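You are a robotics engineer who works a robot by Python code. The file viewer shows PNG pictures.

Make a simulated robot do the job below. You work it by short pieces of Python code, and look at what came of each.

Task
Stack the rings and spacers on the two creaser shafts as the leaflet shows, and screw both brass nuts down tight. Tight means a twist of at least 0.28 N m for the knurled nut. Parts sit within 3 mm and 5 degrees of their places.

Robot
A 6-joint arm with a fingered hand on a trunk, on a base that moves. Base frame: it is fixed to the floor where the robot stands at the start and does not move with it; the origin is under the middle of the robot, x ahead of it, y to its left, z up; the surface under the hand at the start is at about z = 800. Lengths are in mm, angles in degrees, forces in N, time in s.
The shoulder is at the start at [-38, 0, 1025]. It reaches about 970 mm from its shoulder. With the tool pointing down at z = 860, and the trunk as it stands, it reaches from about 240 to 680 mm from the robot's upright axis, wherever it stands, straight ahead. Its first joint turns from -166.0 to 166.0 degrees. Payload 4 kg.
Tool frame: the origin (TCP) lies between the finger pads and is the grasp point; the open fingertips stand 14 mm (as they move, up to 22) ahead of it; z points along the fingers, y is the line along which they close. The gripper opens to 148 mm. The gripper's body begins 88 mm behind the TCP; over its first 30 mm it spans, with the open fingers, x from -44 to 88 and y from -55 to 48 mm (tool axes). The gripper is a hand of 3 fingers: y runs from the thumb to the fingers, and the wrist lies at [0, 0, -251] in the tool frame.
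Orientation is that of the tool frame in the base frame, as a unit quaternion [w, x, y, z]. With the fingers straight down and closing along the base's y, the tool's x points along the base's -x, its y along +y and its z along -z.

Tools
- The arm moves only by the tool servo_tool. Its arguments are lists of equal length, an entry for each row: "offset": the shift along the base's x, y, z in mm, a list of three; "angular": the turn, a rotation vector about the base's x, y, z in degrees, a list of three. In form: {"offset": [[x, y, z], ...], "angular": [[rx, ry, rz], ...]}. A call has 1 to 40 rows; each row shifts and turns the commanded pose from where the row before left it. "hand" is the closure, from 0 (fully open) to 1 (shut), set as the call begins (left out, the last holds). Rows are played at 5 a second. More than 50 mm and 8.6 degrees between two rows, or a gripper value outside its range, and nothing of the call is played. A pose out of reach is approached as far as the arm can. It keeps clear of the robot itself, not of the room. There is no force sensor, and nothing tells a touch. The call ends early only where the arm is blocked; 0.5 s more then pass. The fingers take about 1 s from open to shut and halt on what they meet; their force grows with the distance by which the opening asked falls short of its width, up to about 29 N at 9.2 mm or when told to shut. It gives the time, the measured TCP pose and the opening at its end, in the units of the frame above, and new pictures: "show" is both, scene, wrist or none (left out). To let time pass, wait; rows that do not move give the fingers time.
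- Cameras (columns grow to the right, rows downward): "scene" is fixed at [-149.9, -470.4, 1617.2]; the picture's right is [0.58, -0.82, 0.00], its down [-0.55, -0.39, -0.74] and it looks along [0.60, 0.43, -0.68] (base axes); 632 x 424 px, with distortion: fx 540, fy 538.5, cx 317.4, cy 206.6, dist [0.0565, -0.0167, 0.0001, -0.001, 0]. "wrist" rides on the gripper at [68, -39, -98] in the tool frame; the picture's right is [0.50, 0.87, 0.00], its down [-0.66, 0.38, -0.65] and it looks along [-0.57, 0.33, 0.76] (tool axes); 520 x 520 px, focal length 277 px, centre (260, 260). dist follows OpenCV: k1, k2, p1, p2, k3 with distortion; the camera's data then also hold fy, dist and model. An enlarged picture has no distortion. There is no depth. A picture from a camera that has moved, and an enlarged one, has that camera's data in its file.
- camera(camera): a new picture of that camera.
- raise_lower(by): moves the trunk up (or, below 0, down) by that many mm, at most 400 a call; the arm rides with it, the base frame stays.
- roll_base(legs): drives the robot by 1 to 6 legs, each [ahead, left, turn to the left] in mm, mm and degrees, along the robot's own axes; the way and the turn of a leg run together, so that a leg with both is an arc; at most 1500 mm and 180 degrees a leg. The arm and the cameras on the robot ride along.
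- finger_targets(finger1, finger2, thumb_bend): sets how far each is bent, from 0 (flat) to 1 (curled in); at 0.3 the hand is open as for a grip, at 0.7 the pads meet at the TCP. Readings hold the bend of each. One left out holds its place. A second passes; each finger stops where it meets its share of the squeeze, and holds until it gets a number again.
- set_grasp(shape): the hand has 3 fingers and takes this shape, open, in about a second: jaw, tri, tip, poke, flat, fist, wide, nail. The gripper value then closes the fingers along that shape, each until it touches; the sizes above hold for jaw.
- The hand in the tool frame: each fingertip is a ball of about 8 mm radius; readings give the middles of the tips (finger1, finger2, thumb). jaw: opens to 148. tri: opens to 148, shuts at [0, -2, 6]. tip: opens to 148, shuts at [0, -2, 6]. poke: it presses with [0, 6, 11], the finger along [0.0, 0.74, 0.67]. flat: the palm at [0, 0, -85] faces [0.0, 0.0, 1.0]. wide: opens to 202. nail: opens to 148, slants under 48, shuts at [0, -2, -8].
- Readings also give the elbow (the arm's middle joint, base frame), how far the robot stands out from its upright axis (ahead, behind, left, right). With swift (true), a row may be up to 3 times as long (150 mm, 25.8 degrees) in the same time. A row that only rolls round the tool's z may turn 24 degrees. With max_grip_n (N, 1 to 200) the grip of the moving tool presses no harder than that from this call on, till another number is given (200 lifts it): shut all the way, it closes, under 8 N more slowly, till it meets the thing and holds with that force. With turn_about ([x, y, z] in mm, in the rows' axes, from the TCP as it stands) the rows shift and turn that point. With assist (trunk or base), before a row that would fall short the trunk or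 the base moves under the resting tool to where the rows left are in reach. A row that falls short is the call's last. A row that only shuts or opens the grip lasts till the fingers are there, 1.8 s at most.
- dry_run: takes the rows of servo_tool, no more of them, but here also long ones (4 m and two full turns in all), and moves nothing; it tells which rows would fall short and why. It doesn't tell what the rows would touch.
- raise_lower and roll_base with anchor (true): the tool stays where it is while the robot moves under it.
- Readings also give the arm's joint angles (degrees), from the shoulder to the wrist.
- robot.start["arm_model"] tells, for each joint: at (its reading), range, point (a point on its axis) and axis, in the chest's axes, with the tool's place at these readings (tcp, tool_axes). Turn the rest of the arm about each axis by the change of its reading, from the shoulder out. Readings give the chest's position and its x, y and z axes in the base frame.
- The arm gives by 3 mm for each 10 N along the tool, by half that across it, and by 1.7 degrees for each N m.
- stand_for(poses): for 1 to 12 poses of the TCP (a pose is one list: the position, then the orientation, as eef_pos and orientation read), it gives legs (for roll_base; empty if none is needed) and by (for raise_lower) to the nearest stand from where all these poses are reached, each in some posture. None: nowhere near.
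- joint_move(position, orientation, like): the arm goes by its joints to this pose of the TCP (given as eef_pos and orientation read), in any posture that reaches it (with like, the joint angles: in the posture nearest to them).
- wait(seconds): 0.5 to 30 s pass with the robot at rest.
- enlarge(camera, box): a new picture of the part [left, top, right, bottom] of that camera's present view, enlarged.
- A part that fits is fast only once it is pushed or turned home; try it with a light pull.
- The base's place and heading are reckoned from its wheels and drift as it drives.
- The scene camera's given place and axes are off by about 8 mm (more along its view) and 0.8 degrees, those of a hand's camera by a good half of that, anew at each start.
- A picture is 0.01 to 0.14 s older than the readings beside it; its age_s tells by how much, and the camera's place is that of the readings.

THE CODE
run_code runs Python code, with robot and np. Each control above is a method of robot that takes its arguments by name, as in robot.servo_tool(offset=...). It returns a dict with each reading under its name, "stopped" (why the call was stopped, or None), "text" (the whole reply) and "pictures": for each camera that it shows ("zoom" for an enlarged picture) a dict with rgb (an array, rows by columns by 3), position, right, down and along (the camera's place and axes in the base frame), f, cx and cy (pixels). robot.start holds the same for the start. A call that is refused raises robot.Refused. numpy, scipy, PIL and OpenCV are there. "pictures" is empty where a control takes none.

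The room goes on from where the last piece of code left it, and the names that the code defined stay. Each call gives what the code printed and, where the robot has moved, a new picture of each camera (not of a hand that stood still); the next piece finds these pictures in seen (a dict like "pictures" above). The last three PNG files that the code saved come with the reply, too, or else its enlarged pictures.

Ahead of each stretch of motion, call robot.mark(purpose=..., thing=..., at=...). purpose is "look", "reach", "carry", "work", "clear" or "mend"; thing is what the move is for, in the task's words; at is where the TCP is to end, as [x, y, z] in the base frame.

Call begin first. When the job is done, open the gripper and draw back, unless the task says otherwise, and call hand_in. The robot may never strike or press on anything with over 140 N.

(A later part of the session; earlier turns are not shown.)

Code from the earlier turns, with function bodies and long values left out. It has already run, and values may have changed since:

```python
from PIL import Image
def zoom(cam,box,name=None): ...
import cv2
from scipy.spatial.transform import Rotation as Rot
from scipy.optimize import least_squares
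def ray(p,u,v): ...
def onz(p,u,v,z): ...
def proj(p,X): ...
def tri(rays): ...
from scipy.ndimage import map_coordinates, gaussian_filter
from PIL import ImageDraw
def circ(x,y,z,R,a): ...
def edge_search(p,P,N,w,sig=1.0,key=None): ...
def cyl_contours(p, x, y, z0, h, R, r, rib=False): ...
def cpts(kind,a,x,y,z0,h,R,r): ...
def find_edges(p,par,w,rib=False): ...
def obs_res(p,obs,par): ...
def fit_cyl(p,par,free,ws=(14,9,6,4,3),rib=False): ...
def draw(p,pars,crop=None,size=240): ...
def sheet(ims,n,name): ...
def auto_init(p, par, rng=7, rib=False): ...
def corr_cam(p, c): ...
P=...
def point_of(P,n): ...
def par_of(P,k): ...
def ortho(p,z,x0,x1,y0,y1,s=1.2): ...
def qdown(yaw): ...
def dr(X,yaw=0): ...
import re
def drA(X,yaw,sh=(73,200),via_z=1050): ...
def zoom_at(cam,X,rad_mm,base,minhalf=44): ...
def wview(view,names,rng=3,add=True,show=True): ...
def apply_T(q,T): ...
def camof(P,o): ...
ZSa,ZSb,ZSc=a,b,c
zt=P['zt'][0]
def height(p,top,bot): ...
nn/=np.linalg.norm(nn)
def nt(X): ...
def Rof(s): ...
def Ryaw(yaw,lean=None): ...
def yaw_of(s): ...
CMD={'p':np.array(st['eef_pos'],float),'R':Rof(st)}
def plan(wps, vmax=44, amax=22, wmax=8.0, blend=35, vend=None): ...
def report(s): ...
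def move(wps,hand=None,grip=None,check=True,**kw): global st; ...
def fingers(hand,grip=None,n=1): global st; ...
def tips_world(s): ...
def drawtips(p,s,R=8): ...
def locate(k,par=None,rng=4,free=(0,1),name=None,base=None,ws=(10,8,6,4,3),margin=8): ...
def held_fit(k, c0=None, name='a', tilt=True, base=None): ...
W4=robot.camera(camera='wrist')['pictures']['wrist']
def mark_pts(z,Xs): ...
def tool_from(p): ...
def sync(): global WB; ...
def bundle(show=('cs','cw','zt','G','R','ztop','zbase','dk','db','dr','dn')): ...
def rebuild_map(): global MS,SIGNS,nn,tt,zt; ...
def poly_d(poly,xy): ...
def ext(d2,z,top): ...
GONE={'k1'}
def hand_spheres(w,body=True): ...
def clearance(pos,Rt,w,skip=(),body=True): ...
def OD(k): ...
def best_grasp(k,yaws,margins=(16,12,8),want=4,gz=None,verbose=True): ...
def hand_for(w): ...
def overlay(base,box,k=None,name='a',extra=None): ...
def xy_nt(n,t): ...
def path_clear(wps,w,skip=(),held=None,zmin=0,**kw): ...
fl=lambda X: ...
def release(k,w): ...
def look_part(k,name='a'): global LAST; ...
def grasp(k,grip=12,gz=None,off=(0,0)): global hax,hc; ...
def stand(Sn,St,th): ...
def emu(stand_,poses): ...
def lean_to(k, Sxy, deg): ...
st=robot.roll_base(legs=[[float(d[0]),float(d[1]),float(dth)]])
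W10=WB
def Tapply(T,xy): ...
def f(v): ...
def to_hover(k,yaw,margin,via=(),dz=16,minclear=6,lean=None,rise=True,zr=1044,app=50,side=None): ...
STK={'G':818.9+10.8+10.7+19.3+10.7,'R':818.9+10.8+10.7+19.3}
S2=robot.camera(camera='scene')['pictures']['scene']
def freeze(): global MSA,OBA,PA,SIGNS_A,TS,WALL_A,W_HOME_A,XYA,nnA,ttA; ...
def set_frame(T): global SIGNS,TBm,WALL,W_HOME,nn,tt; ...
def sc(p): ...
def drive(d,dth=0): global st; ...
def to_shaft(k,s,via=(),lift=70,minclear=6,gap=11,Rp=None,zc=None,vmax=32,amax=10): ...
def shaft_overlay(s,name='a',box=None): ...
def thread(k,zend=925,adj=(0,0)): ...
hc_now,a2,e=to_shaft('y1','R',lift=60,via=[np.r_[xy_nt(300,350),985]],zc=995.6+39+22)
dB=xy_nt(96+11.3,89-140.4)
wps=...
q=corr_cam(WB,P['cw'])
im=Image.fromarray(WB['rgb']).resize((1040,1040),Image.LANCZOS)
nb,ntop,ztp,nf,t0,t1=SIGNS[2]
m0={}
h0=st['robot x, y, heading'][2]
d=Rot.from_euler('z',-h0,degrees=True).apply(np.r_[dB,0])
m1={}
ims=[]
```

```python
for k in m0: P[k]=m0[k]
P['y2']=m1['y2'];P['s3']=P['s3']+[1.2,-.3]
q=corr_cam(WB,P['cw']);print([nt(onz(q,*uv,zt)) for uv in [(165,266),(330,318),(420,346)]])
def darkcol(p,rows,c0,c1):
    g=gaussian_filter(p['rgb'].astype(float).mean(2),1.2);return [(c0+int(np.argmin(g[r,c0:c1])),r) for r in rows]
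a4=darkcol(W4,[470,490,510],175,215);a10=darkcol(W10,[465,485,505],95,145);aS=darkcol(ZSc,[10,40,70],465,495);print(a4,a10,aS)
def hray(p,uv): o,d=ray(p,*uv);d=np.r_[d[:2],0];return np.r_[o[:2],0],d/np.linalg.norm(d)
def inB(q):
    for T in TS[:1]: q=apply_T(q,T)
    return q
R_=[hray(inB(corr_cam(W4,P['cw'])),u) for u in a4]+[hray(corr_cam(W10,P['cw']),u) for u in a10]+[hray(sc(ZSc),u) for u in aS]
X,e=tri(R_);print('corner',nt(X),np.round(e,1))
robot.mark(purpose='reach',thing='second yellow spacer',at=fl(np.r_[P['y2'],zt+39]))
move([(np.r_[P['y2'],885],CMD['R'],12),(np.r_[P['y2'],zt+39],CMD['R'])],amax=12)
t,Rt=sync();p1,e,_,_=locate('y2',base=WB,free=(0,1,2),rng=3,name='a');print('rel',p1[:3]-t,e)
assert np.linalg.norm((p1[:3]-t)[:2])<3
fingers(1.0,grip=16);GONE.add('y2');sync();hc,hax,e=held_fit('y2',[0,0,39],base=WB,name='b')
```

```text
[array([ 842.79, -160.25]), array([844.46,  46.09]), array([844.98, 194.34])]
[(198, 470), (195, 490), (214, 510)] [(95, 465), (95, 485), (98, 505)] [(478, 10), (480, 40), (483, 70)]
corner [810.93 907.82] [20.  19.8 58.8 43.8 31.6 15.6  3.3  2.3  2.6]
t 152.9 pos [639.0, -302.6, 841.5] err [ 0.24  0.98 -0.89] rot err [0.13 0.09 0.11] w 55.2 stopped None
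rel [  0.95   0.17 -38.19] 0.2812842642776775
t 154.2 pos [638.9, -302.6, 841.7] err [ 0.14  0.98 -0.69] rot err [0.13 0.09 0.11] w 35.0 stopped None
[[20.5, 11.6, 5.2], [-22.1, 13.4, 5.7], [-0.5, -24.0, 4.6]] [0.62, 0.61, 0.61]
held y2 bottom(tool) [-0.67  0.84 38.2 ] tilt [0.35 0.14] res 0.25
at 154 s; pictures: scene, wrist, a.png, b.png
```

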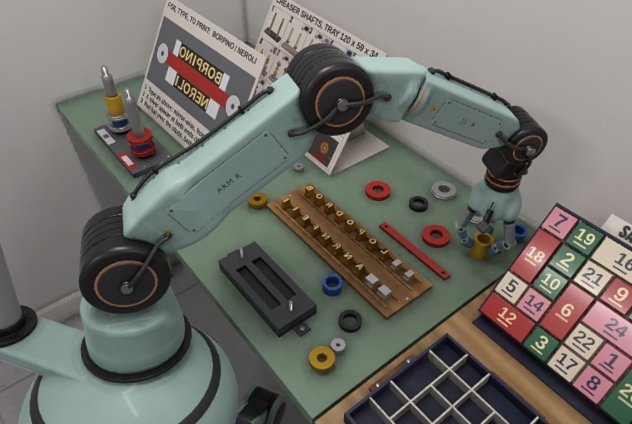

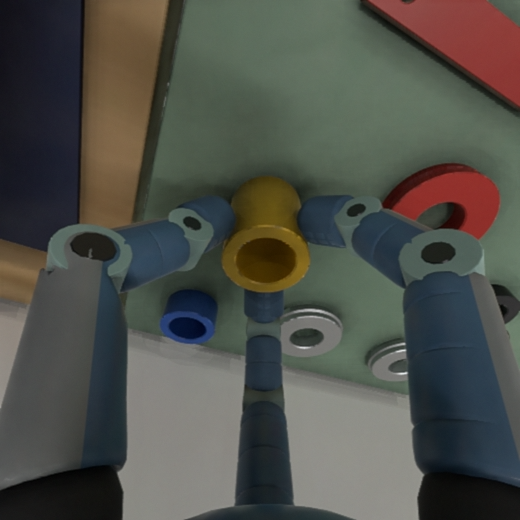

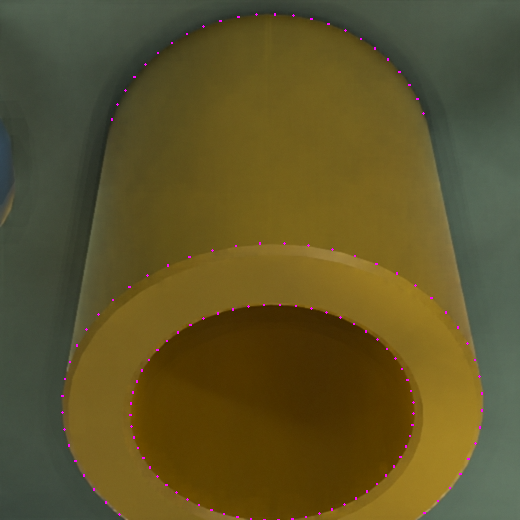

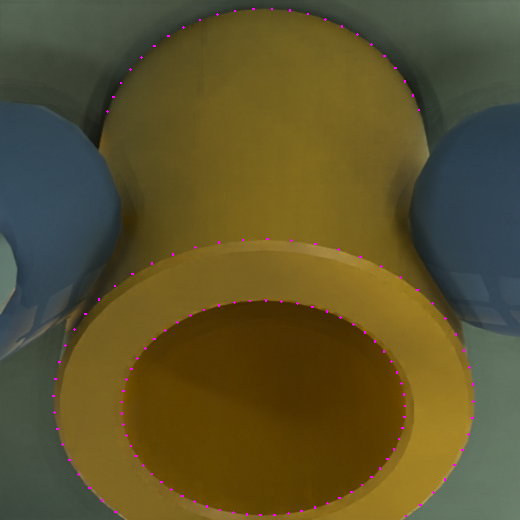

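```python
X,e=tri([hray(inB(corr_cam(W4,P['cw'])),u) for u in a4[:2]]+[hray(sc(ZSc),u) for u in aS]);print('corner',nt(X),np.round(e,1))
hc_now,a2,e=to_shaft('y2','G',lift=70,via=[np.r_[xy_nt(560,40),950],np.r_[xy_nt(370,310),1020]],vmax=38,amax=12)
shaft_overlay('G')
```

```text
corner [842.3  955.46] [0.1 0.1 0.6 0.5 0.2]
path clearance (27.2, 'held-G', array([ 448.,  450., 1061.])) 27 rows
t 160.1 pos [456.9, 474.9, 1043.6] err [ 1.05 -0.24 -1.18] rot err [0.   0.11 0.11] w 0.1 stopped None
Traceback (most recent call last):
  File "code69", line 3, in <module>
    hc_now,a2,e=to_shaft('y2','G',lift=70,via=[np.r_[xy_nt(560,40),950],np.r_[xy_nt(370,310),1020]],vmax=38,amax=12)
                ~~~~~~~~^^^^^^^^^^^^^^^^^^^^^^^^^^^^^^^^^^^^^^^^^^^^^^^^^^^^^^^^^^^^^^^^^^^^^^^^^^^^^^^^^^^^^^^^^^^^
  File "code62", line 18, in to_shaft
    assert st['gripper_width']>25,'part lost'
           ^^^^^^^^^^^^^^^^^^^^^^
AssertionError: part lost
at 160 s; pictures: scene, wrist
```

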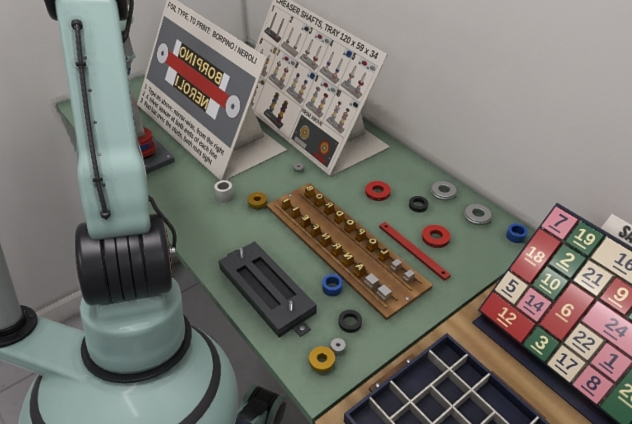

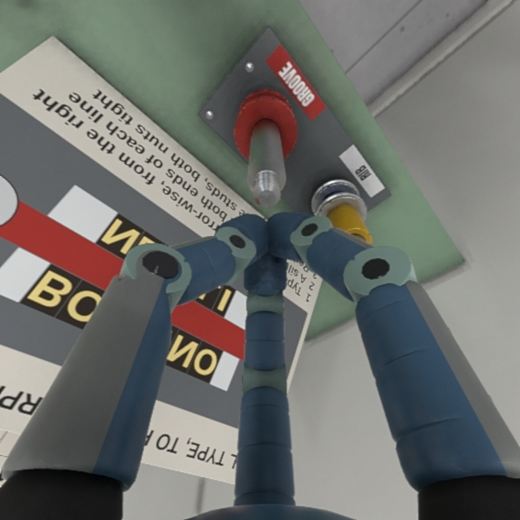

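```python
print(st['text'])
S3=robot.camera(camera='scene')['pictures']['scene'];sync()
a=zoom('scene',[0,170,330,424],'a');b=zoom('wrist',[260,0,520,260],'b')
A_=S2['rgb'].astype(int);B_=S3['rgb'].astype(int)
Image.fromarray(np.clip(np.abs(A_-B_)*3,0,255).astype(np.uint8)).resize((1264,848)).save('c.png')
```

```text
t: 160.1
eef_pos: [456.9, 474.9, 1043.6]
orientation: [-0.001, -0.001, 1.0, 0.0]
gripper_width: 0.1
shape: jaw
bend: [0.7, 0.7, 0.7]
fingertips: [[7.4, 3.7, 7.0], [-7.5, 4.1, 6.6], [-0.1, -6.5, 7.2]]
joint angles: [-38.7, 16.8, 0.0, 79.4, -6.9, 75.6, -34.2]
elbow: [261.0, 194.8, 1347.9]
joints allow a turn about the tool's z of: [200.0, -130.0]
trunk travel left (down, up): [-175.0, 142.0]
robot x, y, heading: [151.2, 70.1, 15.9]
stands out: [459.0, 313.0, 362.0, 260.0]
chest position: [89.2, 50.3, 1030.4]
chest axes: [[0.944, 0.2714, -0.1875], [-0.2762, 0.9611, 0.0001], [0.1802, 0.0517, 0.9823]]
at 163 s; pictures: a.png, b.png, c.png
```

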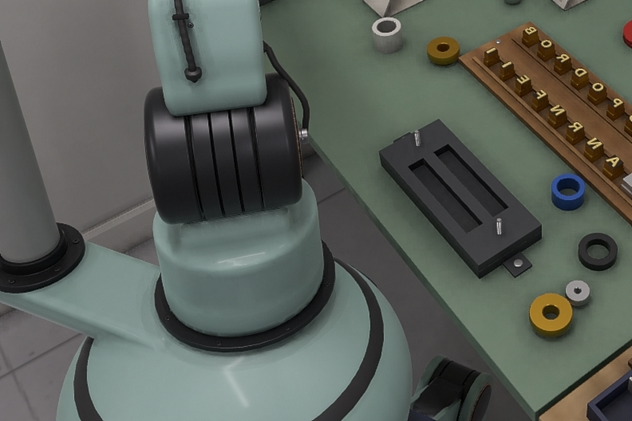

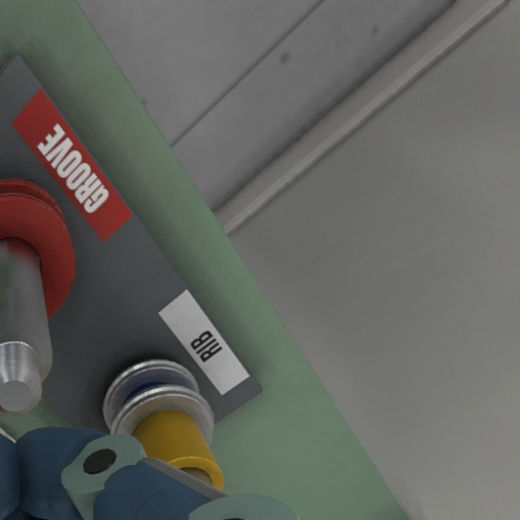

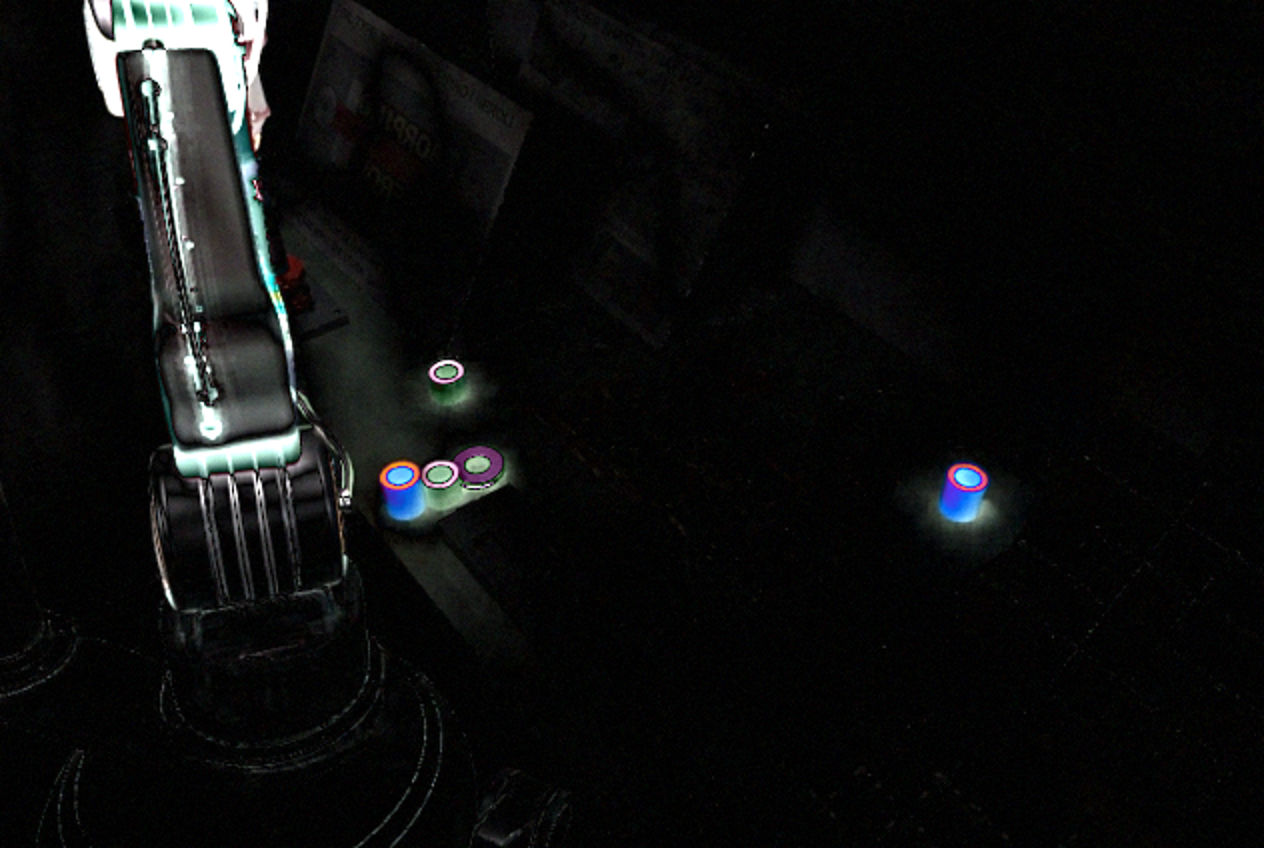

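```python
r=robot.camera(camera='scene');print(r['text']);S4=r['pictures']['scene']
hsv=cv2.cvtColor(S4['rgb'],cv2.COLOR_RGB2HSV);m=((hsv[...,0]>15)&(hsv[...,0]<32)&(hsv[...,1]>150)).astype(np.uint8)
n,lab,stt,cen=cv2.connectedComponentsWithStats(m);print([(c.round(),s[4]) for c,s in zip(cen[1:],stt[1:]) if s[4]>6 and c[0]<260])
Image.fromarray(S4['rgb']).resize((1264,848),Image.LANCZOS).save('a.png')
```

```text
taken
[(array([182.,  51.]), np.int32(7)), (array([202.,  67.]), np.int32(8)), (array([211.,  72.]), np.int32(10)), (array([186.,  88.]), np.int32(8)), (array([257., 200.]), np.int32(239))]
at 163 s; pictures: a.png
```

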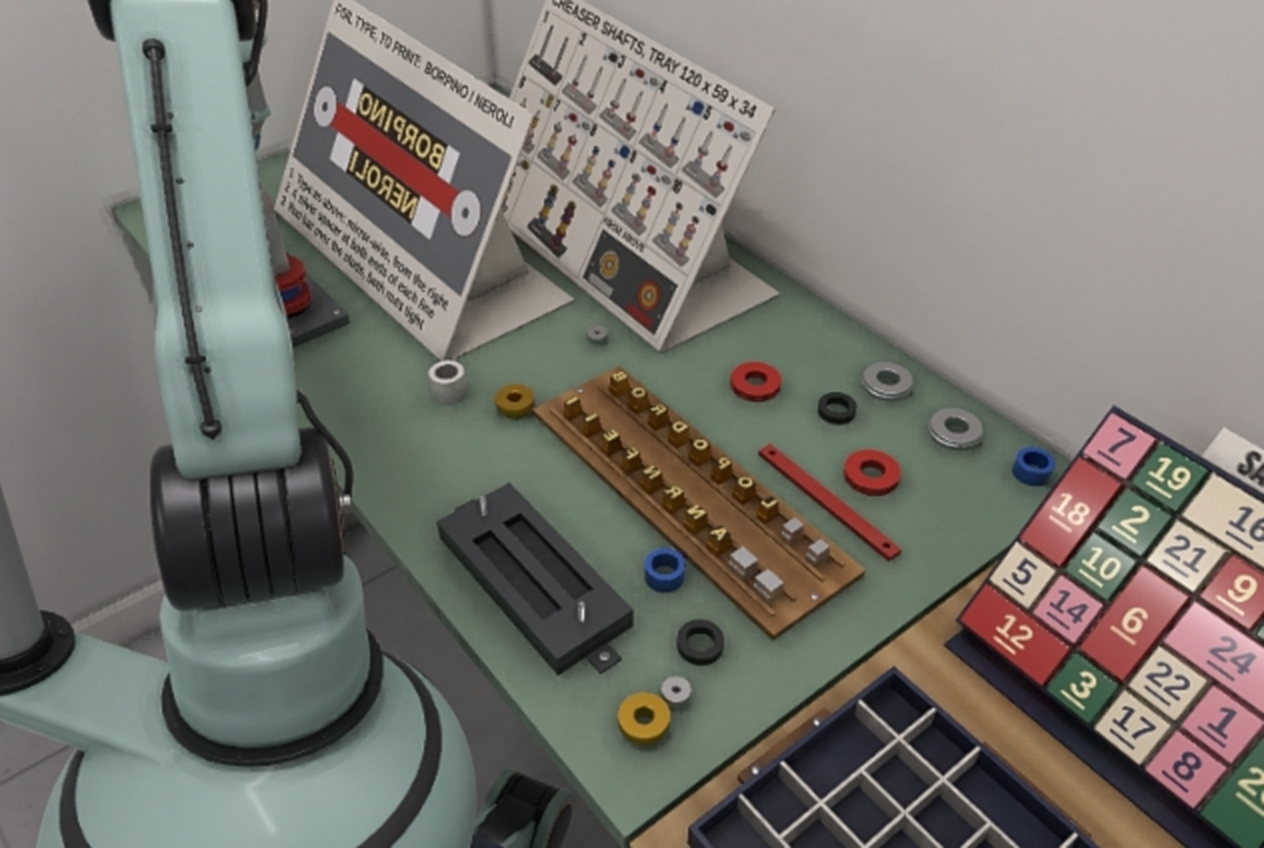

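```python
X=np.r_[xy_nt(185,540),1040]
robot.mark(purpose='mend',thing='look for the dropped yellow spacer on the floor',at=fl(X))
wps=[(X,Ryaw(118))]
off,an,_,_=plan(wps);print(robot.dry_run(offset=off,angular=an)['text'])
move(wps,hand=0.0)
sync();Image.fromarray(WB['rgb']).resize((1040,1040),Image.LANCZOS).save('a.png')
```

```text
every row is in reach
fingertips at the last pose, as now bent (base frame): [[325.0, 461.0, 1032.0], [320.0, 471.0, 1033.0], [331.0, 470.0, 1033.0]]
t 167.0 pos [325.9, 466.8, 1039.1] err [-0.9 -1.2 -0.9] rot err [-0.28 -0.24  0.25] w 147.5 stopped None
at 167 s; pictures: scene, wrist, a.png
```

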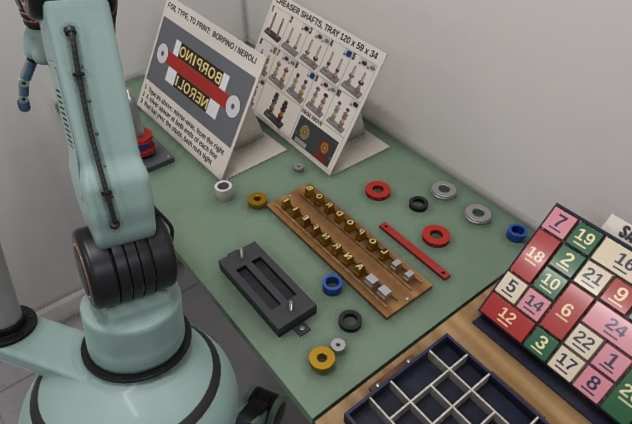

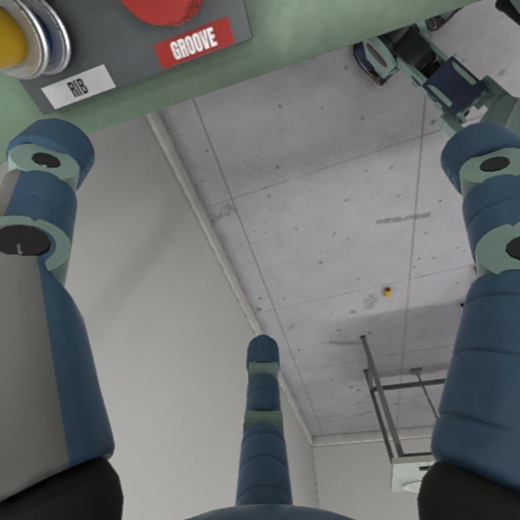

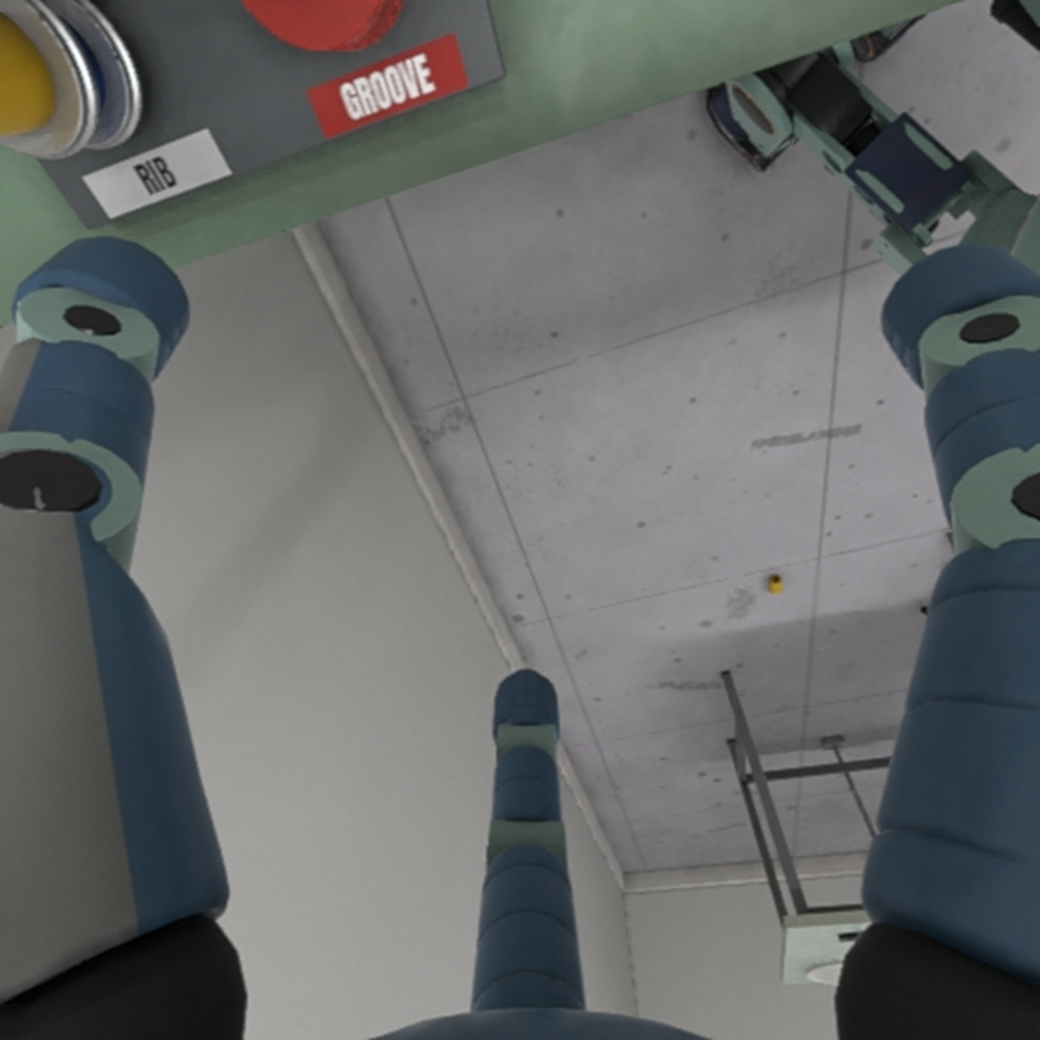

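```python
q=corr_cam(WB,P['cw']);WF=WB
za=zoom('wrist',[345,250,430,335],'a');zb=zoom('wrist',[330,240,520,430],'b');zc=zoom('wrist',[340,0,520,180],'c')
for n_,uv in [('yellow',(387.5,293)),('leg1',(363,336.5)),('leg2',(365,370)),('leg3',(462,305)),('corner',(312,436)),('wall',(258,325)),('wall2',(165,113)),('foot',(380,83)),('foot2',(355,48)),('sth',(474,268))]:
    X=onz(q,*uv,19 if n_=='yellow' else 0);print(n_,X.round(),nt(X).round())
Y=onz(q,387.5,293,19)
for yaw in (150,):
    print(robot.stand_for(poses=[fl(np.r_[Y[:2],25])+[float(v) for v in qdown(yaw)]])['text'])
for x in (300,350,400,450,500):
    S_=np.array(st['robot x, y, heading'][:2])+x*np.array([np.cos(.277),np.sin(.277)])
    print(x,robot.stand_for(poses=[fl(np.r_[S_,25])+[float(v) for v in qdown(0)]])['text'].replace('\n',' '))
```

```text
yellow [-1011.   423.    19.] [-1088.   128.]
leg1 [-1390.   688.     0.] [-1526.   277.]
leg2 [-1847.   820.     0.] [-2002.   279.]
leg3 [-1381.    59.     0.] [-1344.  -324.]
corner [-2999.  1814.     0.] [-3383.   916.]
wall [-901. 1246.    0.] [-1209.   949.]
wall2 [370. 864.   0.] [117. 932.]
foot [ 48. 157.   0.] [  3. 165.]
foot2 [187. 199.   0.] [125. 243.]
sth [-1079.   -34.     0.] [-1028.  -331.]
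legs: None
by: None
300 legs: None by: None
350 legs: None by: None
400 legs: None by: None
450 legs: None by: None
500 legs: None by: None
at 167 s; pictures: scene, wrist, a.png, b.png, c.png
```

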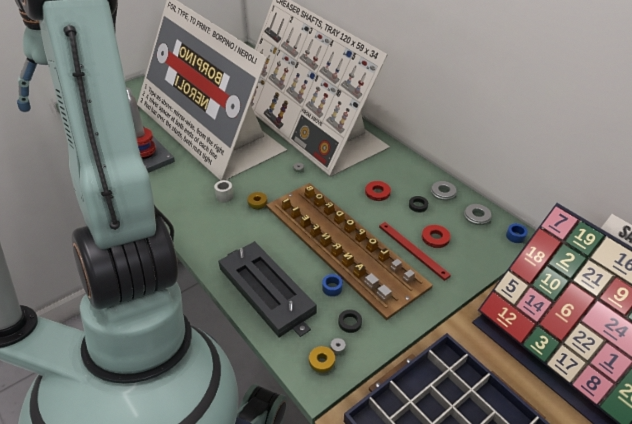

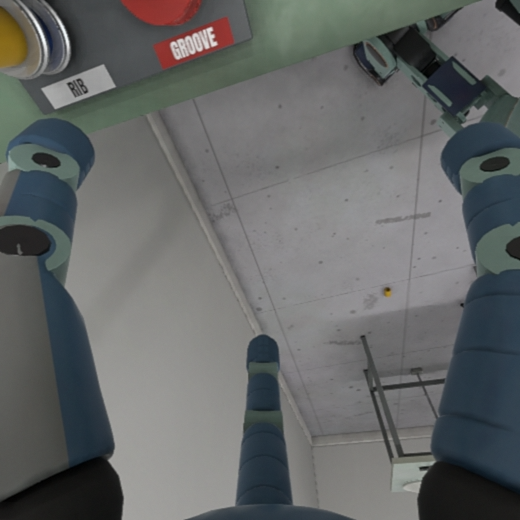

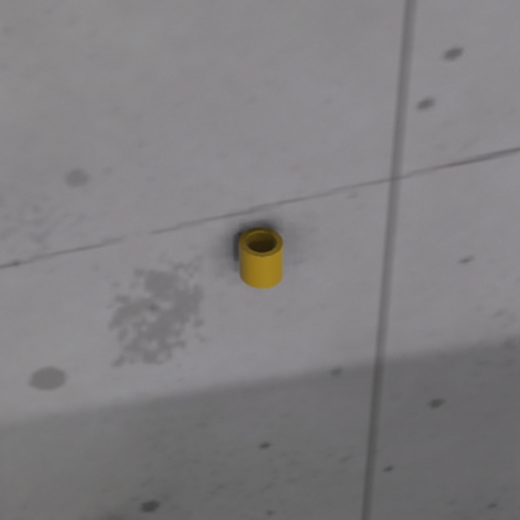

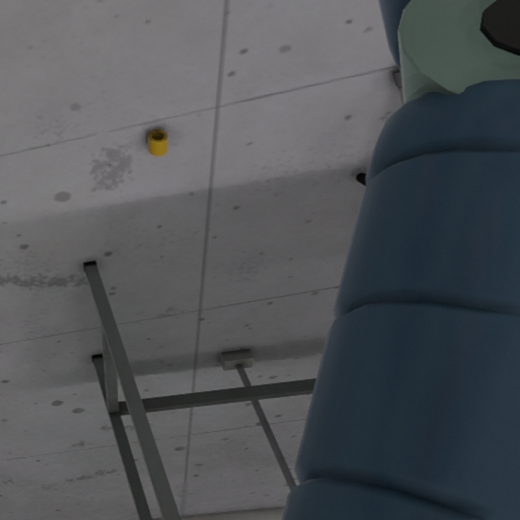

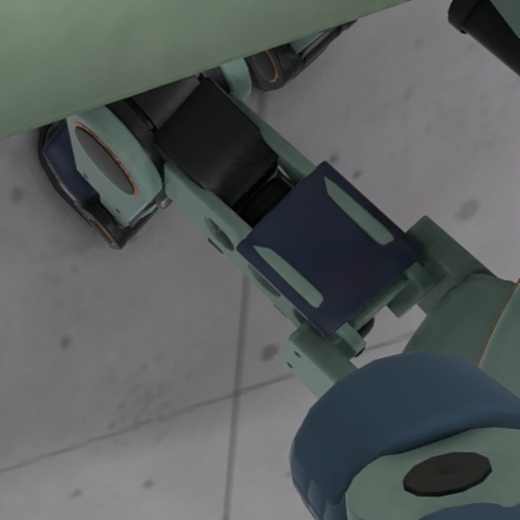

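```python
def qof(R_): q=R_.as_quat();return [float(q[3]),float(q[0]),float(q[1]),float(q[2])]
ax0=np.array(st['robot x, y, heading'][:2]);h0=st['robot x, y, heading'][2];fw=np.array([np.cos(np.radians(h0)),np.sin(np.radians(h0))])
for z in (300,200,150,100,70,50,35,20):
    o=[]
    for yaw in (0,-90):
        o.append(robot.stand_for(poses=[fl(np.r_[ax0+fw*380,z])+qof(Ryaw(yaw))])['text'].replace('\n',' '))
    print(z,o)
```

```text
300 ['legs: [] by: -100.0', 'legs: [] by: -100.0']
200 ['legs: [[75.0, 0.0, 0.0]] by: -100.0', 'legs: [[75.0, 0.0, 0.0]] by: -100.0']
150 ['legs: [[150.0, 0.0, 0.0], [0.0, 0.0, -15.0]] by: -100.0', 'legs: [[150.0, 75.0, 0.0]] by: -100.0']
100 ['legs: [[150.0, 300.0, 0.0], [0.0, 0.0, 30.0]] by: -100.0', 'legs: [[300.0, 300.0, 0.0]] by: -100.0']
70 ['legs: None by: None', 'legs: [[300.0, 300.0, 0.0], [0.0, 0.0, -15.0]] by: -100.0']
50 ['legs: None by: None', 'legs: None by: None']
35 ['legs: None by: None', 'legs: None by: None']
20 ['legs: None by: None', 'legs: None by: None']
at 167 s; pictures: scene, wrist
```

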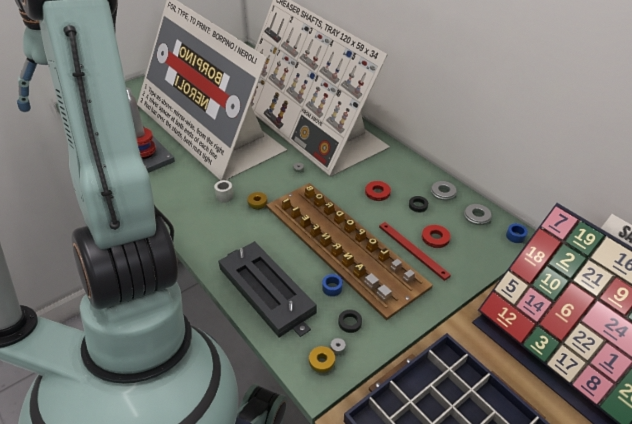

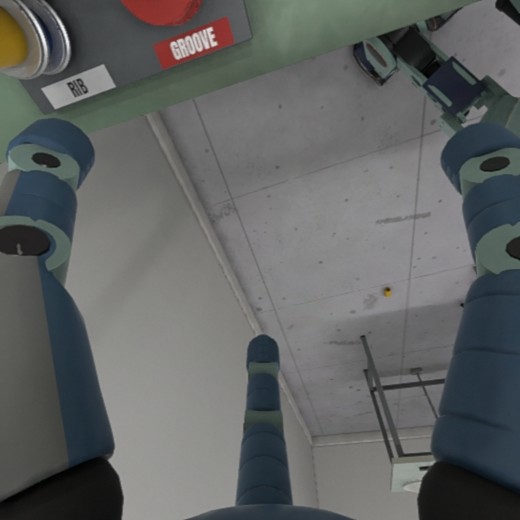

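```python
lf=np.array([-fw[1],fw[0]])
def probe(a,l,z,R_):
    X=np.r_[ax0+fw*a+lf*l,z];t=robot.dry_run(offset=[fl(X-CMD['p'])],angular=[fl(np.degrees((R_*CMD['R'].inv()).as_rotvec()))])['text']
    m=re.search(r'trunk moved by (-?[\d.]+)',t);return 'ok' if 'every row' in t else (m.group(1) if m else '-'),t
print(probe(300,-200,25,Ryaw(-30))[1])
for z in (25,):
    for l in (100,0,-100,-200,-300,-400):
        print(z,l,[(a,probe(a,l,z,Ryaw(-40))[0]) for a in (0,100,200,300,350,400,450)])
```

```text
would fall short: row 1 (row 1: joint 4 at its end (1 is at the shoulder); short by 512.0 mm and 67.0 degrees; the last pose is in reach with the trunk moved by -150.0 mm; with assist the robot looks for a place from which the rows are in reach)
fingertips at the last pose, as now bent (base frame): [[453.0, 30.0, 19.0], [576.0, -40.0, 18.0], [453.0, -112.0, 18.0]]
25 100 [(0, '-'), (100, '-'), (200, '-'), (300, '-'), (350, '-150.0'), (400, '-'), (450, '-')]
25 0 [(0, '-'), (100, '-'), (200, '-'), (300, '-'), (350, '-150.0'), (400, '-'), (450, '-')]
25 -100 [(0, '-'), (100, '-'), (200, '-'), (300, '-150.0'), (350, '-150.0'), (400, '-'), (450, '-')]
25 -200 [(0, '-'), (100, '-'), (200, '-'), (300, '-150.0'), (350, '-'), (400, '-'), (450, '-')]
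25 -300 [(0, '-'), (100, '-'), (200, '-150.0'), (300, '-'), (350, '-'), (400, '-'), (450, '-')]
25 -400 [(0, '-'), (100, '-'), (200, '-'), (300, '-'), (350, '-'), (400, '-'), (450, '-')]
at 167 s; pictures: scene, wrist
```

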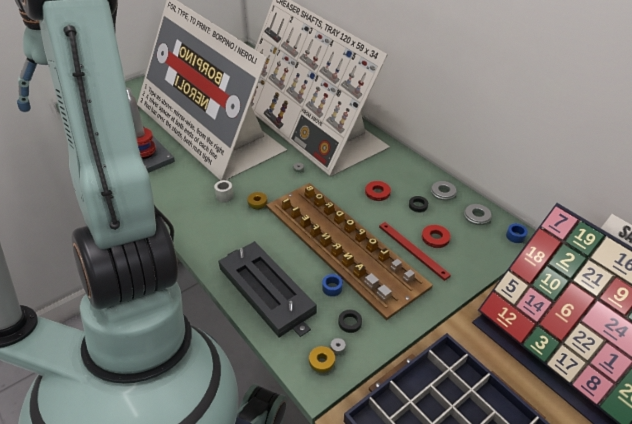

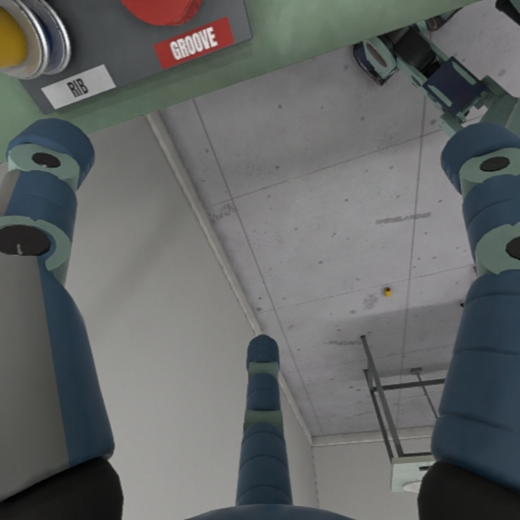

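```python
qa=corr_cam(za,P['cw'])
A_=onz(qa,261,241,19);B_=onz(qa,261.5,273,19);print(A_,B_,np.linalg.norm(A_-B_));Yc=(A_+B_)/2;Yax=(B_-A_)/np.linalg.norm(B_-A_)
print('tube',Yc,nt(Yc),'axis az',np.degrees(np.arctan2(Yax[1],Yax[0])),'n az',np.degrees(np.arctan2(nn[1],nn[0])))
q=corr_cam(WF,P['cw'])
L1=onz(q,363,336.5,0);o,d=ray(q,400,456);tt_=((L1[:2]-o[:2])@d[:2])/(d[:2]@d[:2]);print('leg top z',(o+tt_*d)[2])
for z in (700,760,820):
    print(z,[nt(onz(q,*uv,z)).round() for uv in [(391,461),(432,459),(391,491)]])
zd=zoom('wrist',[350,400,470,520],'a')
ortho(q,0,-2200,600,-900,1700,0.4).save('b.png')
```

```text
[-980.91  413.79   19.  ] [-1025.61   425.32    19.  ] 46.16397274125493
tube [-1003.26   419.55    19.  ] [-1080.07   126.47] axis az 165.53944928912122 n az -16.015491917671145
leg top z 702.2752206073519
700 [array([-1614.,   326.]), array([-1630.,   123.]), array([-2337.,   309.])]
760 [array([-1357.,   353.]), array([-1370.,   178.]), array([-1981.,   338.])]
820 [array([-1100.,   379.]), array([-1111.,   232.]), array([-1624.,   367.])]
at 167 s; pictures: a.png, b.png
```

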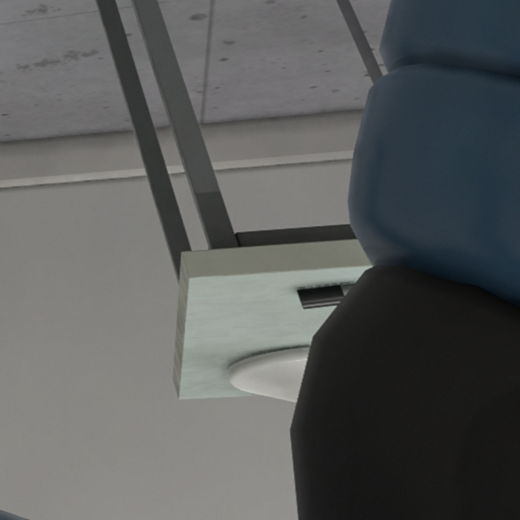

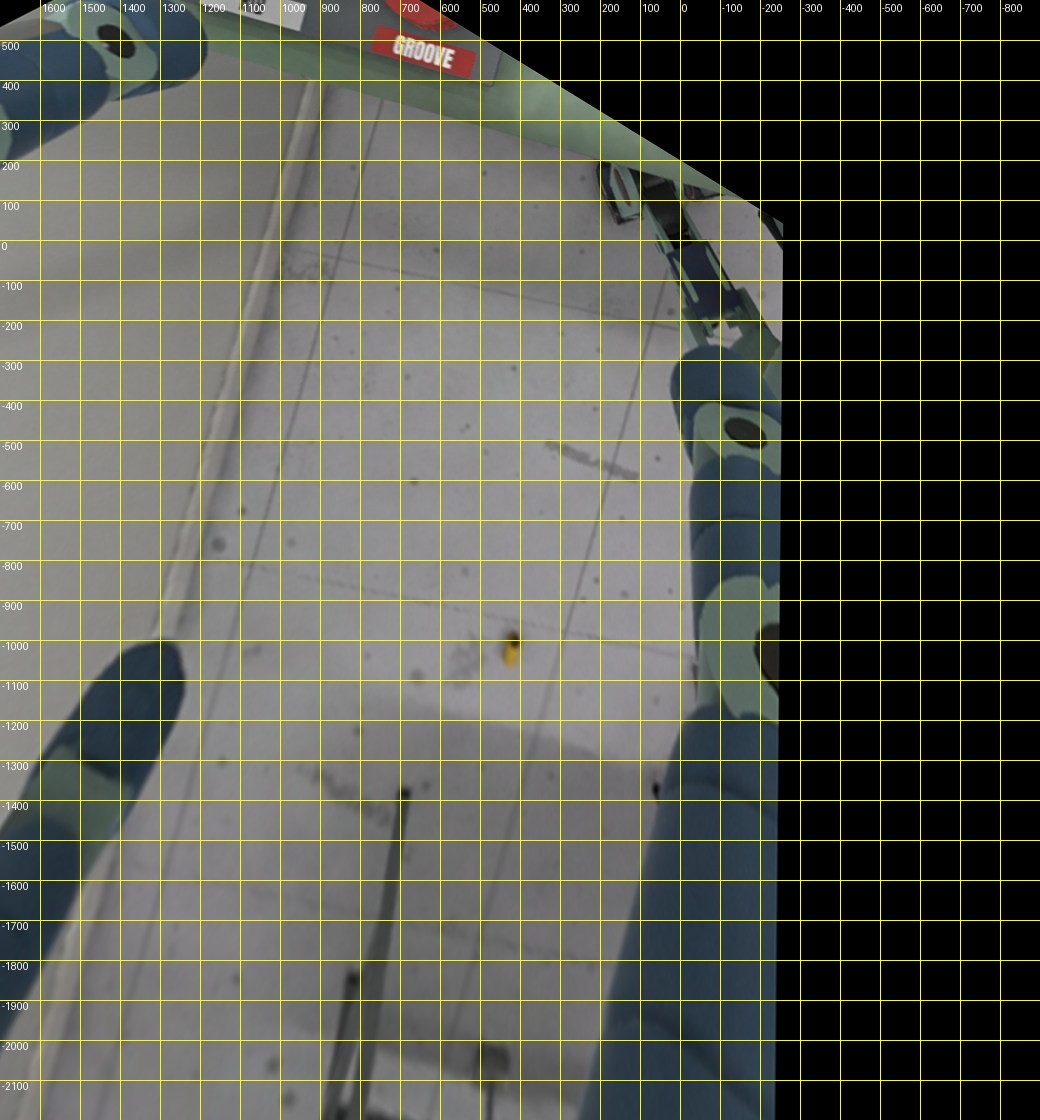

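```python
robot.mark(purpose='mend',thing='drive to the dropped yellow spacer',at=fl(np.r_[Yc[:2],1000]))
wps=[(np.r_[xy_nt(330,350),1030],Ryaw(70),80),(np.r_[xy_nt(480,190),990],Ryaw(10))]
assert path_clear(wps,148)>15
move(wps,hand=hand_for(80))
def legs_to(targets):
    p=np.array(st['robot x, y, heading'][:2],float);h=st['robot x, y, heading'][2];out=[]
    for xy,th in targets:
        dth=th-h;d=Rot.from_euler('z',-h-dth/2,degrees=True).apply(np.r_[xy-p,0])[:2]/np.sinc(dth/360)
        out.append([float(d[0]),float(d[1]),float(dth)]);p=np.array(xy);h=th
    return out
def drive_to(targets):
    global st
    L=legs_to(targets);print(np.round(L))
    st=robot.roll_base(legs=L);print(st['robot x, y, heading'],nt(st['robot x, y, heading']),st['eef_pos'],st['stopped'])
    e=np.array(st['eef_pos']);t,Rt=sync();CMD['p']=0.5*(t+e)+[0,0,.5];CMD['R']=Rt
h0=st['robot x, y, heading'][2]
drive_to([(xy_nt(-400,330),h0),(xy_nt(-1055,490),-94.)])
q=corr_cam(WB,P['cw']);print(proj(q,Yc))
```

```text
path clearance (np.float64(28.5), 'G', array([ 343.,  427., 1038.])) 15 rows
t 170.5 pos [513.2, 49.2, 989.5] err [-0.59 -0.99 -0.5 ] rot err [0.22 0.13 0.21] w 79.8 stopped None
[[-330.  466.    0.]
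 [-780. -128. -110.]]
[-880.4, 746.0, -94.5] [-1052.05   474.15] [-1023.6, 416.7, 989.6] None
[[268.5   57.46]]
at 187 s; pictures: scene, wrist
```

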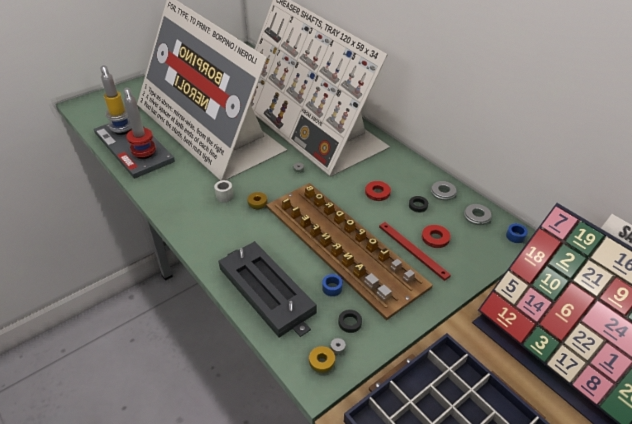

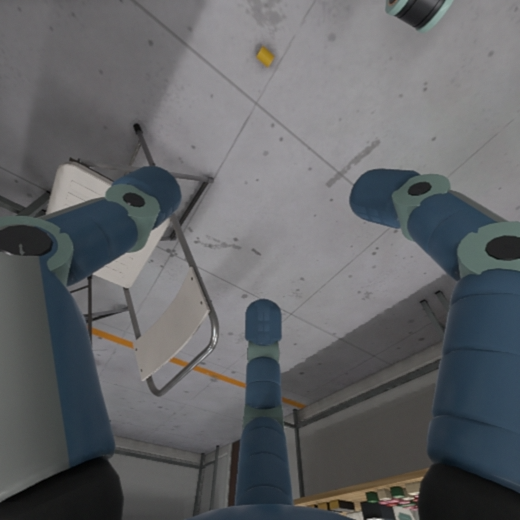

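```python
def tube_mask(z):
    hsv=cv2.cvtColor(z['rgb'],cv2.COLOR_RGB2HSV);m=((hsv[...,0]>12)&(hsv[...,0]<35)&(hsv[...,1]>120)).astype(np.uint8)
    m=cv2.morphologyEx(m,cv2.MORPH_OPEN,np.ones((3,3)));n,lab,stt,cen=cv2.connectedComponentsWithStats(m);i=1+np.argmax(stt[1:,4]);return (lab==i).astype(np.uint8)
def tube_pts(C,ax,n=40,L=44.9,R=18.95):
    ax=ax/np.linalg.norm(ax);e1=np.cross(ax,[.3,.5,.8]);e1/=np.linalg.norm(e1);e2=np.cross(ax,e1);a=np.linspace(0,2*np.pi,n,endpoint=False)
    ring=R*(np.outer(np.cos(a),e1)+np.outer(np.sin(a),e2));return np.vstack([C+ax*L/2+ring,C-ax*L/2+ring])
def fit_lying(z,C0,az0,freez=False,name='a'):
    q=corr_cam(z,P['cw']);m=tube_mask(z);cnt=max(cv2.findContours(m,cv2.RETR_EXTERNAL,cv2.CHAIN_APPROX_NONE)[0],key=len)[:,0].astype(float)[::3]
    def f(v):
        C=np.r_[v[:2],v[3] if freez else C0[2]];hull=cv2.convexHull(proj(q,tube_pts(C,np.r_[np.cos(np.radians(v[2])),np.sin(np.radians(v[2])),0],n=90)).astype(np.float32))[:,0].astype(float)
        E=np.roll(hull,-1,0)-hull;N=np.stack([E[:,1],-E[:,0]],1);N/=np.linalg.norm(N,axis=1)[:,None]+1e-9
        if ((hull.mean(0)-hull)*N).sum()>0: N=-N
        return ((cnt[:,None,:]-hull[None])*N[None]).sum(2).max(1)
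    c0=onz(q,*cnt.mean(0),C0[2]);s=least_squares(f,np.r_[c0[:2],az0,C0[2]],loss='cauchy',f_scale=1.5,diff_step=1e-4,x_scale=[1,1,2,3])
    v=s.x;C=np.r_[v[:2],v[3] if freez else C0[2]];ax=np.r_[np.cos(np.radians(v[2])),np.sin(np.radians(v[2])),0]
    mark_pts(z,tube_pts(C,ax)).save(name+'.png');print('tube',C,'az',round(v[2],1),'res',round(float(np.median(np.abs(s.fun))),2));return C,v[2]
z=zoom('wrist',[222,13,308,99]);Yc,Yaz=fit_lying(z,Yc,165)
robot.mark(purpose='mend',thing='reach down to the dropped yellow spacer',at=fl(np.r_[Yc[:2],25]))
st=robot.raise_lower(by=-175);print(st['text'])
```

```text
tube [-1013.73   417.46    19.  ] az 164.2 res 0.69
t: 189.8
eef_pos: [-1025.5, 417.5, 814.6]
orientation: [0.002, 0.767, 0.642, 0.002]
gripper_width: 79.8
shape: jaw
bend: [0.49, 0.49, 0.48]
fingertips: [[40.8, 24.3, 5.9], [-40.9, 23.7, 6.3], [0.6, -47.8, 6.2]]
joint angles: [22.4, -9.6, 0.0, 119.4, 6.5, 57.4, -109.5]
elbow: [-874.8, 690.8, 1215.9]
trunk travel left (down, up): [0.0, 317.0]
robot x, y, heading: [-880.5, 746.4, -94.5]
stands out: [415.0, 307.0, 340.0, 260.0]
chest position: [-877.7, 788.1, 858.4]
chest axes: [[-0.0757, -0.9673, -0.2421], [0.997, -0.078, 0.0], [-0.0189, -0.2414, 0.9702]]
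at 190 s; pictures: scene, wrist, a.png
```

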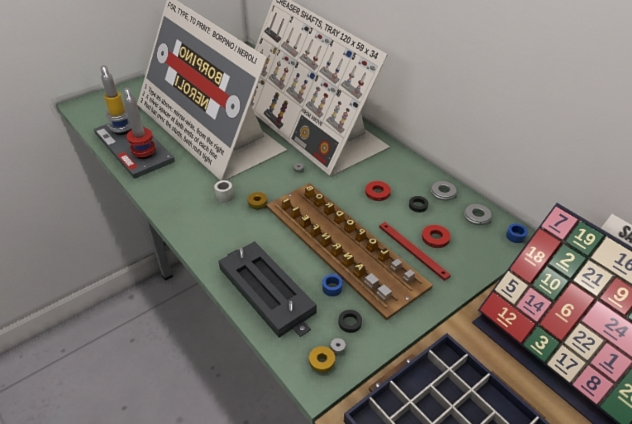

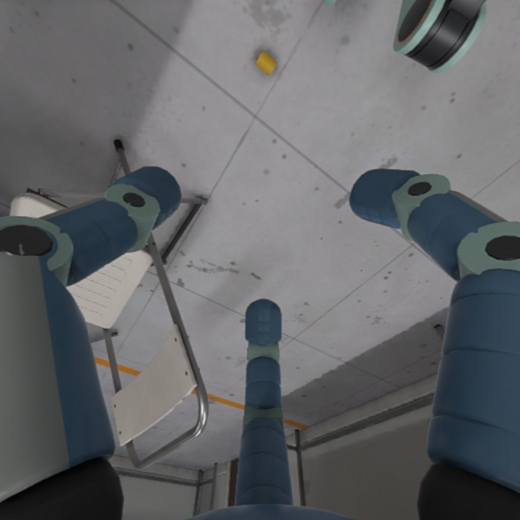

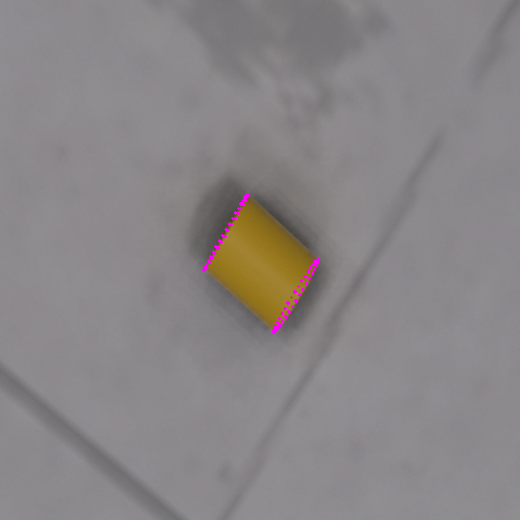

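```python
AM=robot.start['arm_model'];AT=np.array(AM['at']);AP=np.array(AM['point']);AX=np.array(AM['axis']);JI=[0,1,3,4,5,6];RNG=np.array(AM['range'])
def fk(qq,s=None):
    s=s or st;p=np.array(AM['tcp'],float);M=np.array(AM['tool_axes']).T;pts=AP.copy()
    for i in JI[::-1]:
        R_=Rot.from_rotvec(AX[i]/np.linalg.norm(AX[i])*np.radians(qq[i]-AT[i])).as_matrix();p=R_@(p-AP[i])+AP[i];M=R_@M;pts[i+1:]=(pts[i+1:]-AP[i])@R_.T+AP[i]
    C=np.array(s['chest axes']).T;o=np.array(s['chest position']);return C@p+o,Rot.from_matrix(C@M),pts@C.T+o
def ik(X,R_,q0,s=None):
    def f(v):
        qq=np.array(q0,float);qq[JI]=v;p,Rr,_=fk(qq,s);return np.r_[p-X,np.degrees((Rr*R_.inv()).as_rotvec())*4,(v-np.array(q0)[JI])*0.002]
    r=least_squares(f,np.array(q0,float)[JI]);qq=np.array(q0,float);qq[JI]=r.x;return qq,np.linalg.norm(r.fun[:6])
def ik_path(wps,every=3,**kw):
    off,an,pp,RR=plan(wps,**kw);qq=np.array(st['joint angles'],float);out=[]
    for X,R_ in zip(pp,RR): qq,e=ik(X,R_,qq);out.append(np.r_[X[2],qq[JI],e])
    out=np.array(out);print(out[list(range(0,len(out)-1,every))+[-1]].round(0));print('max step',np.abs(np.diff(out[:,1:7],axis=0)).max(0).round(1),len(off),'rows')
    print(robot.dry_run(offset=off,angular=an)['text'].split('\n')[0]);return out
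e=np.array(st['eef_pos']);t,Rt=sync();CMD['p']=0.5*(t+e)+[0,0,.5];CMD['R']=Rt
print(fk(st['joint angles'])[0],t)
z=zoom('wrist',[222,20,308,106]);Yc,Yaz=fit_lying(z,Yc,164)
Rg=Ryaw(Yaz);TG=Yc-Rg.apply([0,-19,8]);print(TG)
print(ik(TG,Rg,[18,115,0,35,0,10,-10]))
o=ik_path([(np.r_[TG[:2],500],Ryaw(-150)),(np.r_[TG[:2],120],Rg),(TG,Rg)])
```

```text
[-1025.64   417.05   815.81] [-1024.83   417.64   815.78]
tube [-1014.1   416.4    19. ] az 163.9 res 0.83
[-1019.36   398.15    27.  ]
(array([ 12.53, 110.15,   0.  ,  46.42,  17.28,  10.18, -17.58]), np.float64(0.00019246166812456866))
[[ 795.   22.   -8.  121.    7.   54. -106.    0.]
 [ 671.   19.    6.  128.    9.   33.  -87.    0.]
 [ 544.   17.   25.  127.   16.   15.  -73.    0.]
 [ 417.   15.   45.  120.   69.    4. -108.    0.]
 [ 290.   14.   65.  106.  141.    5. -164.    0.]
 [ 163.   13.   85.   85.  131.    4. -138.    0.]
 [  44.   13.  106.   53.   23.    8.  -24.    0.]
 [  27.   13.  110.   46.   17.   10.  -18.    0.]]
max step [ 0.9  7.5 11.8 53.2  7.2 53.6] 20 rows
every row is in reach
at 190 s; pictures: scene, wrist, a.png
```

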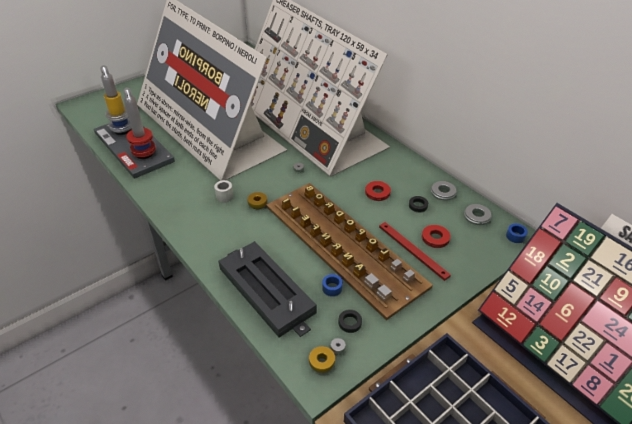

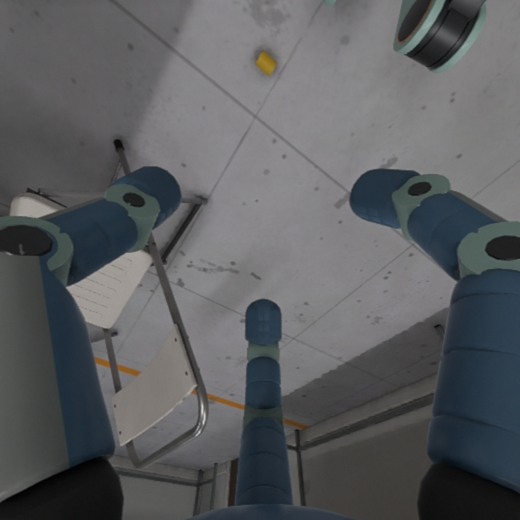

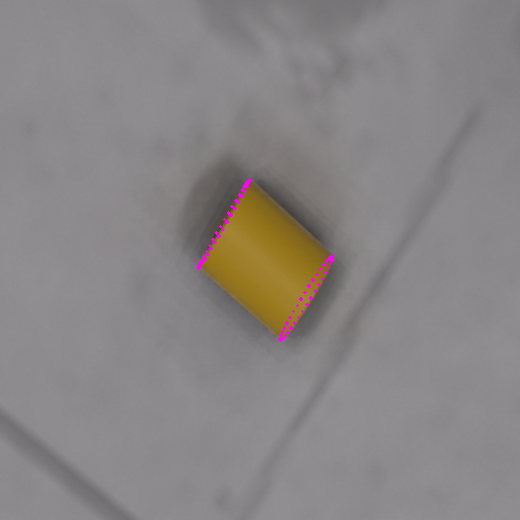

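```python
def Rgrasp(az,ln):
    R_=Ryaw(az);return Rot.from_rotvec(R_.apply([1,0,0])*np.radians(ln))*R_
out=Ryaw(Yaz).apply([0,1,0])
for ln in (6,-6): print(ln,Rgrasp(Yaz,ln).apply([0,0,1])@out)
LN=6 if Rgrasp(Yaz,6).apply([0,0,1])@out<0 else -6
Rg=Rgrasp(Yaz,LN);TG=Yc-Rg.apply([0,-22.5,4.5]);print(TG)
wps=[(TG+out*75+[0,0,520],Rot.from_rotvec(Rg.apply([1,0,0])*np.radians(LN))*Ryaw(-150),120),(TG+out*55+[0,0,220],Rgrasp(Yaz,LN*1.5),80),(TG+[0,0,85]+out*8,Rg)]
o=ik_path(wps+[(TG,Rg)])
```

```text
6 -0.10452846326765354
-6 0.10452846326765354
[-1020.43   394.45    21.12]
[[ 795.   21.   -7.  120.    6.   55. -105.    0.]
 [ 674.   18.   11.  118.    5.   41.  -80.    0.]
 [ 547.   16.   31.  109.    6.   32.  -57.    0.]
 [ 416.   15.   50.  100.    7.   24.  -36.    0.]
 [ 285.   14.   69.   86.    8.   21.  -16.    0.]
 [ 161.   13.   87.   71.   11.   16.  -12.    0.]
 [  39.   13.  110.   41.    8.   22.   -8.    0.]
 [  21.   12.  116.   30.    7.   26.   -7.    0.]]
max step [ 1.5  9.1 14.5  2.6  5.3  8.6] 20 rows
every row is in reach
at 190 s; pictures: scene, wrist
```

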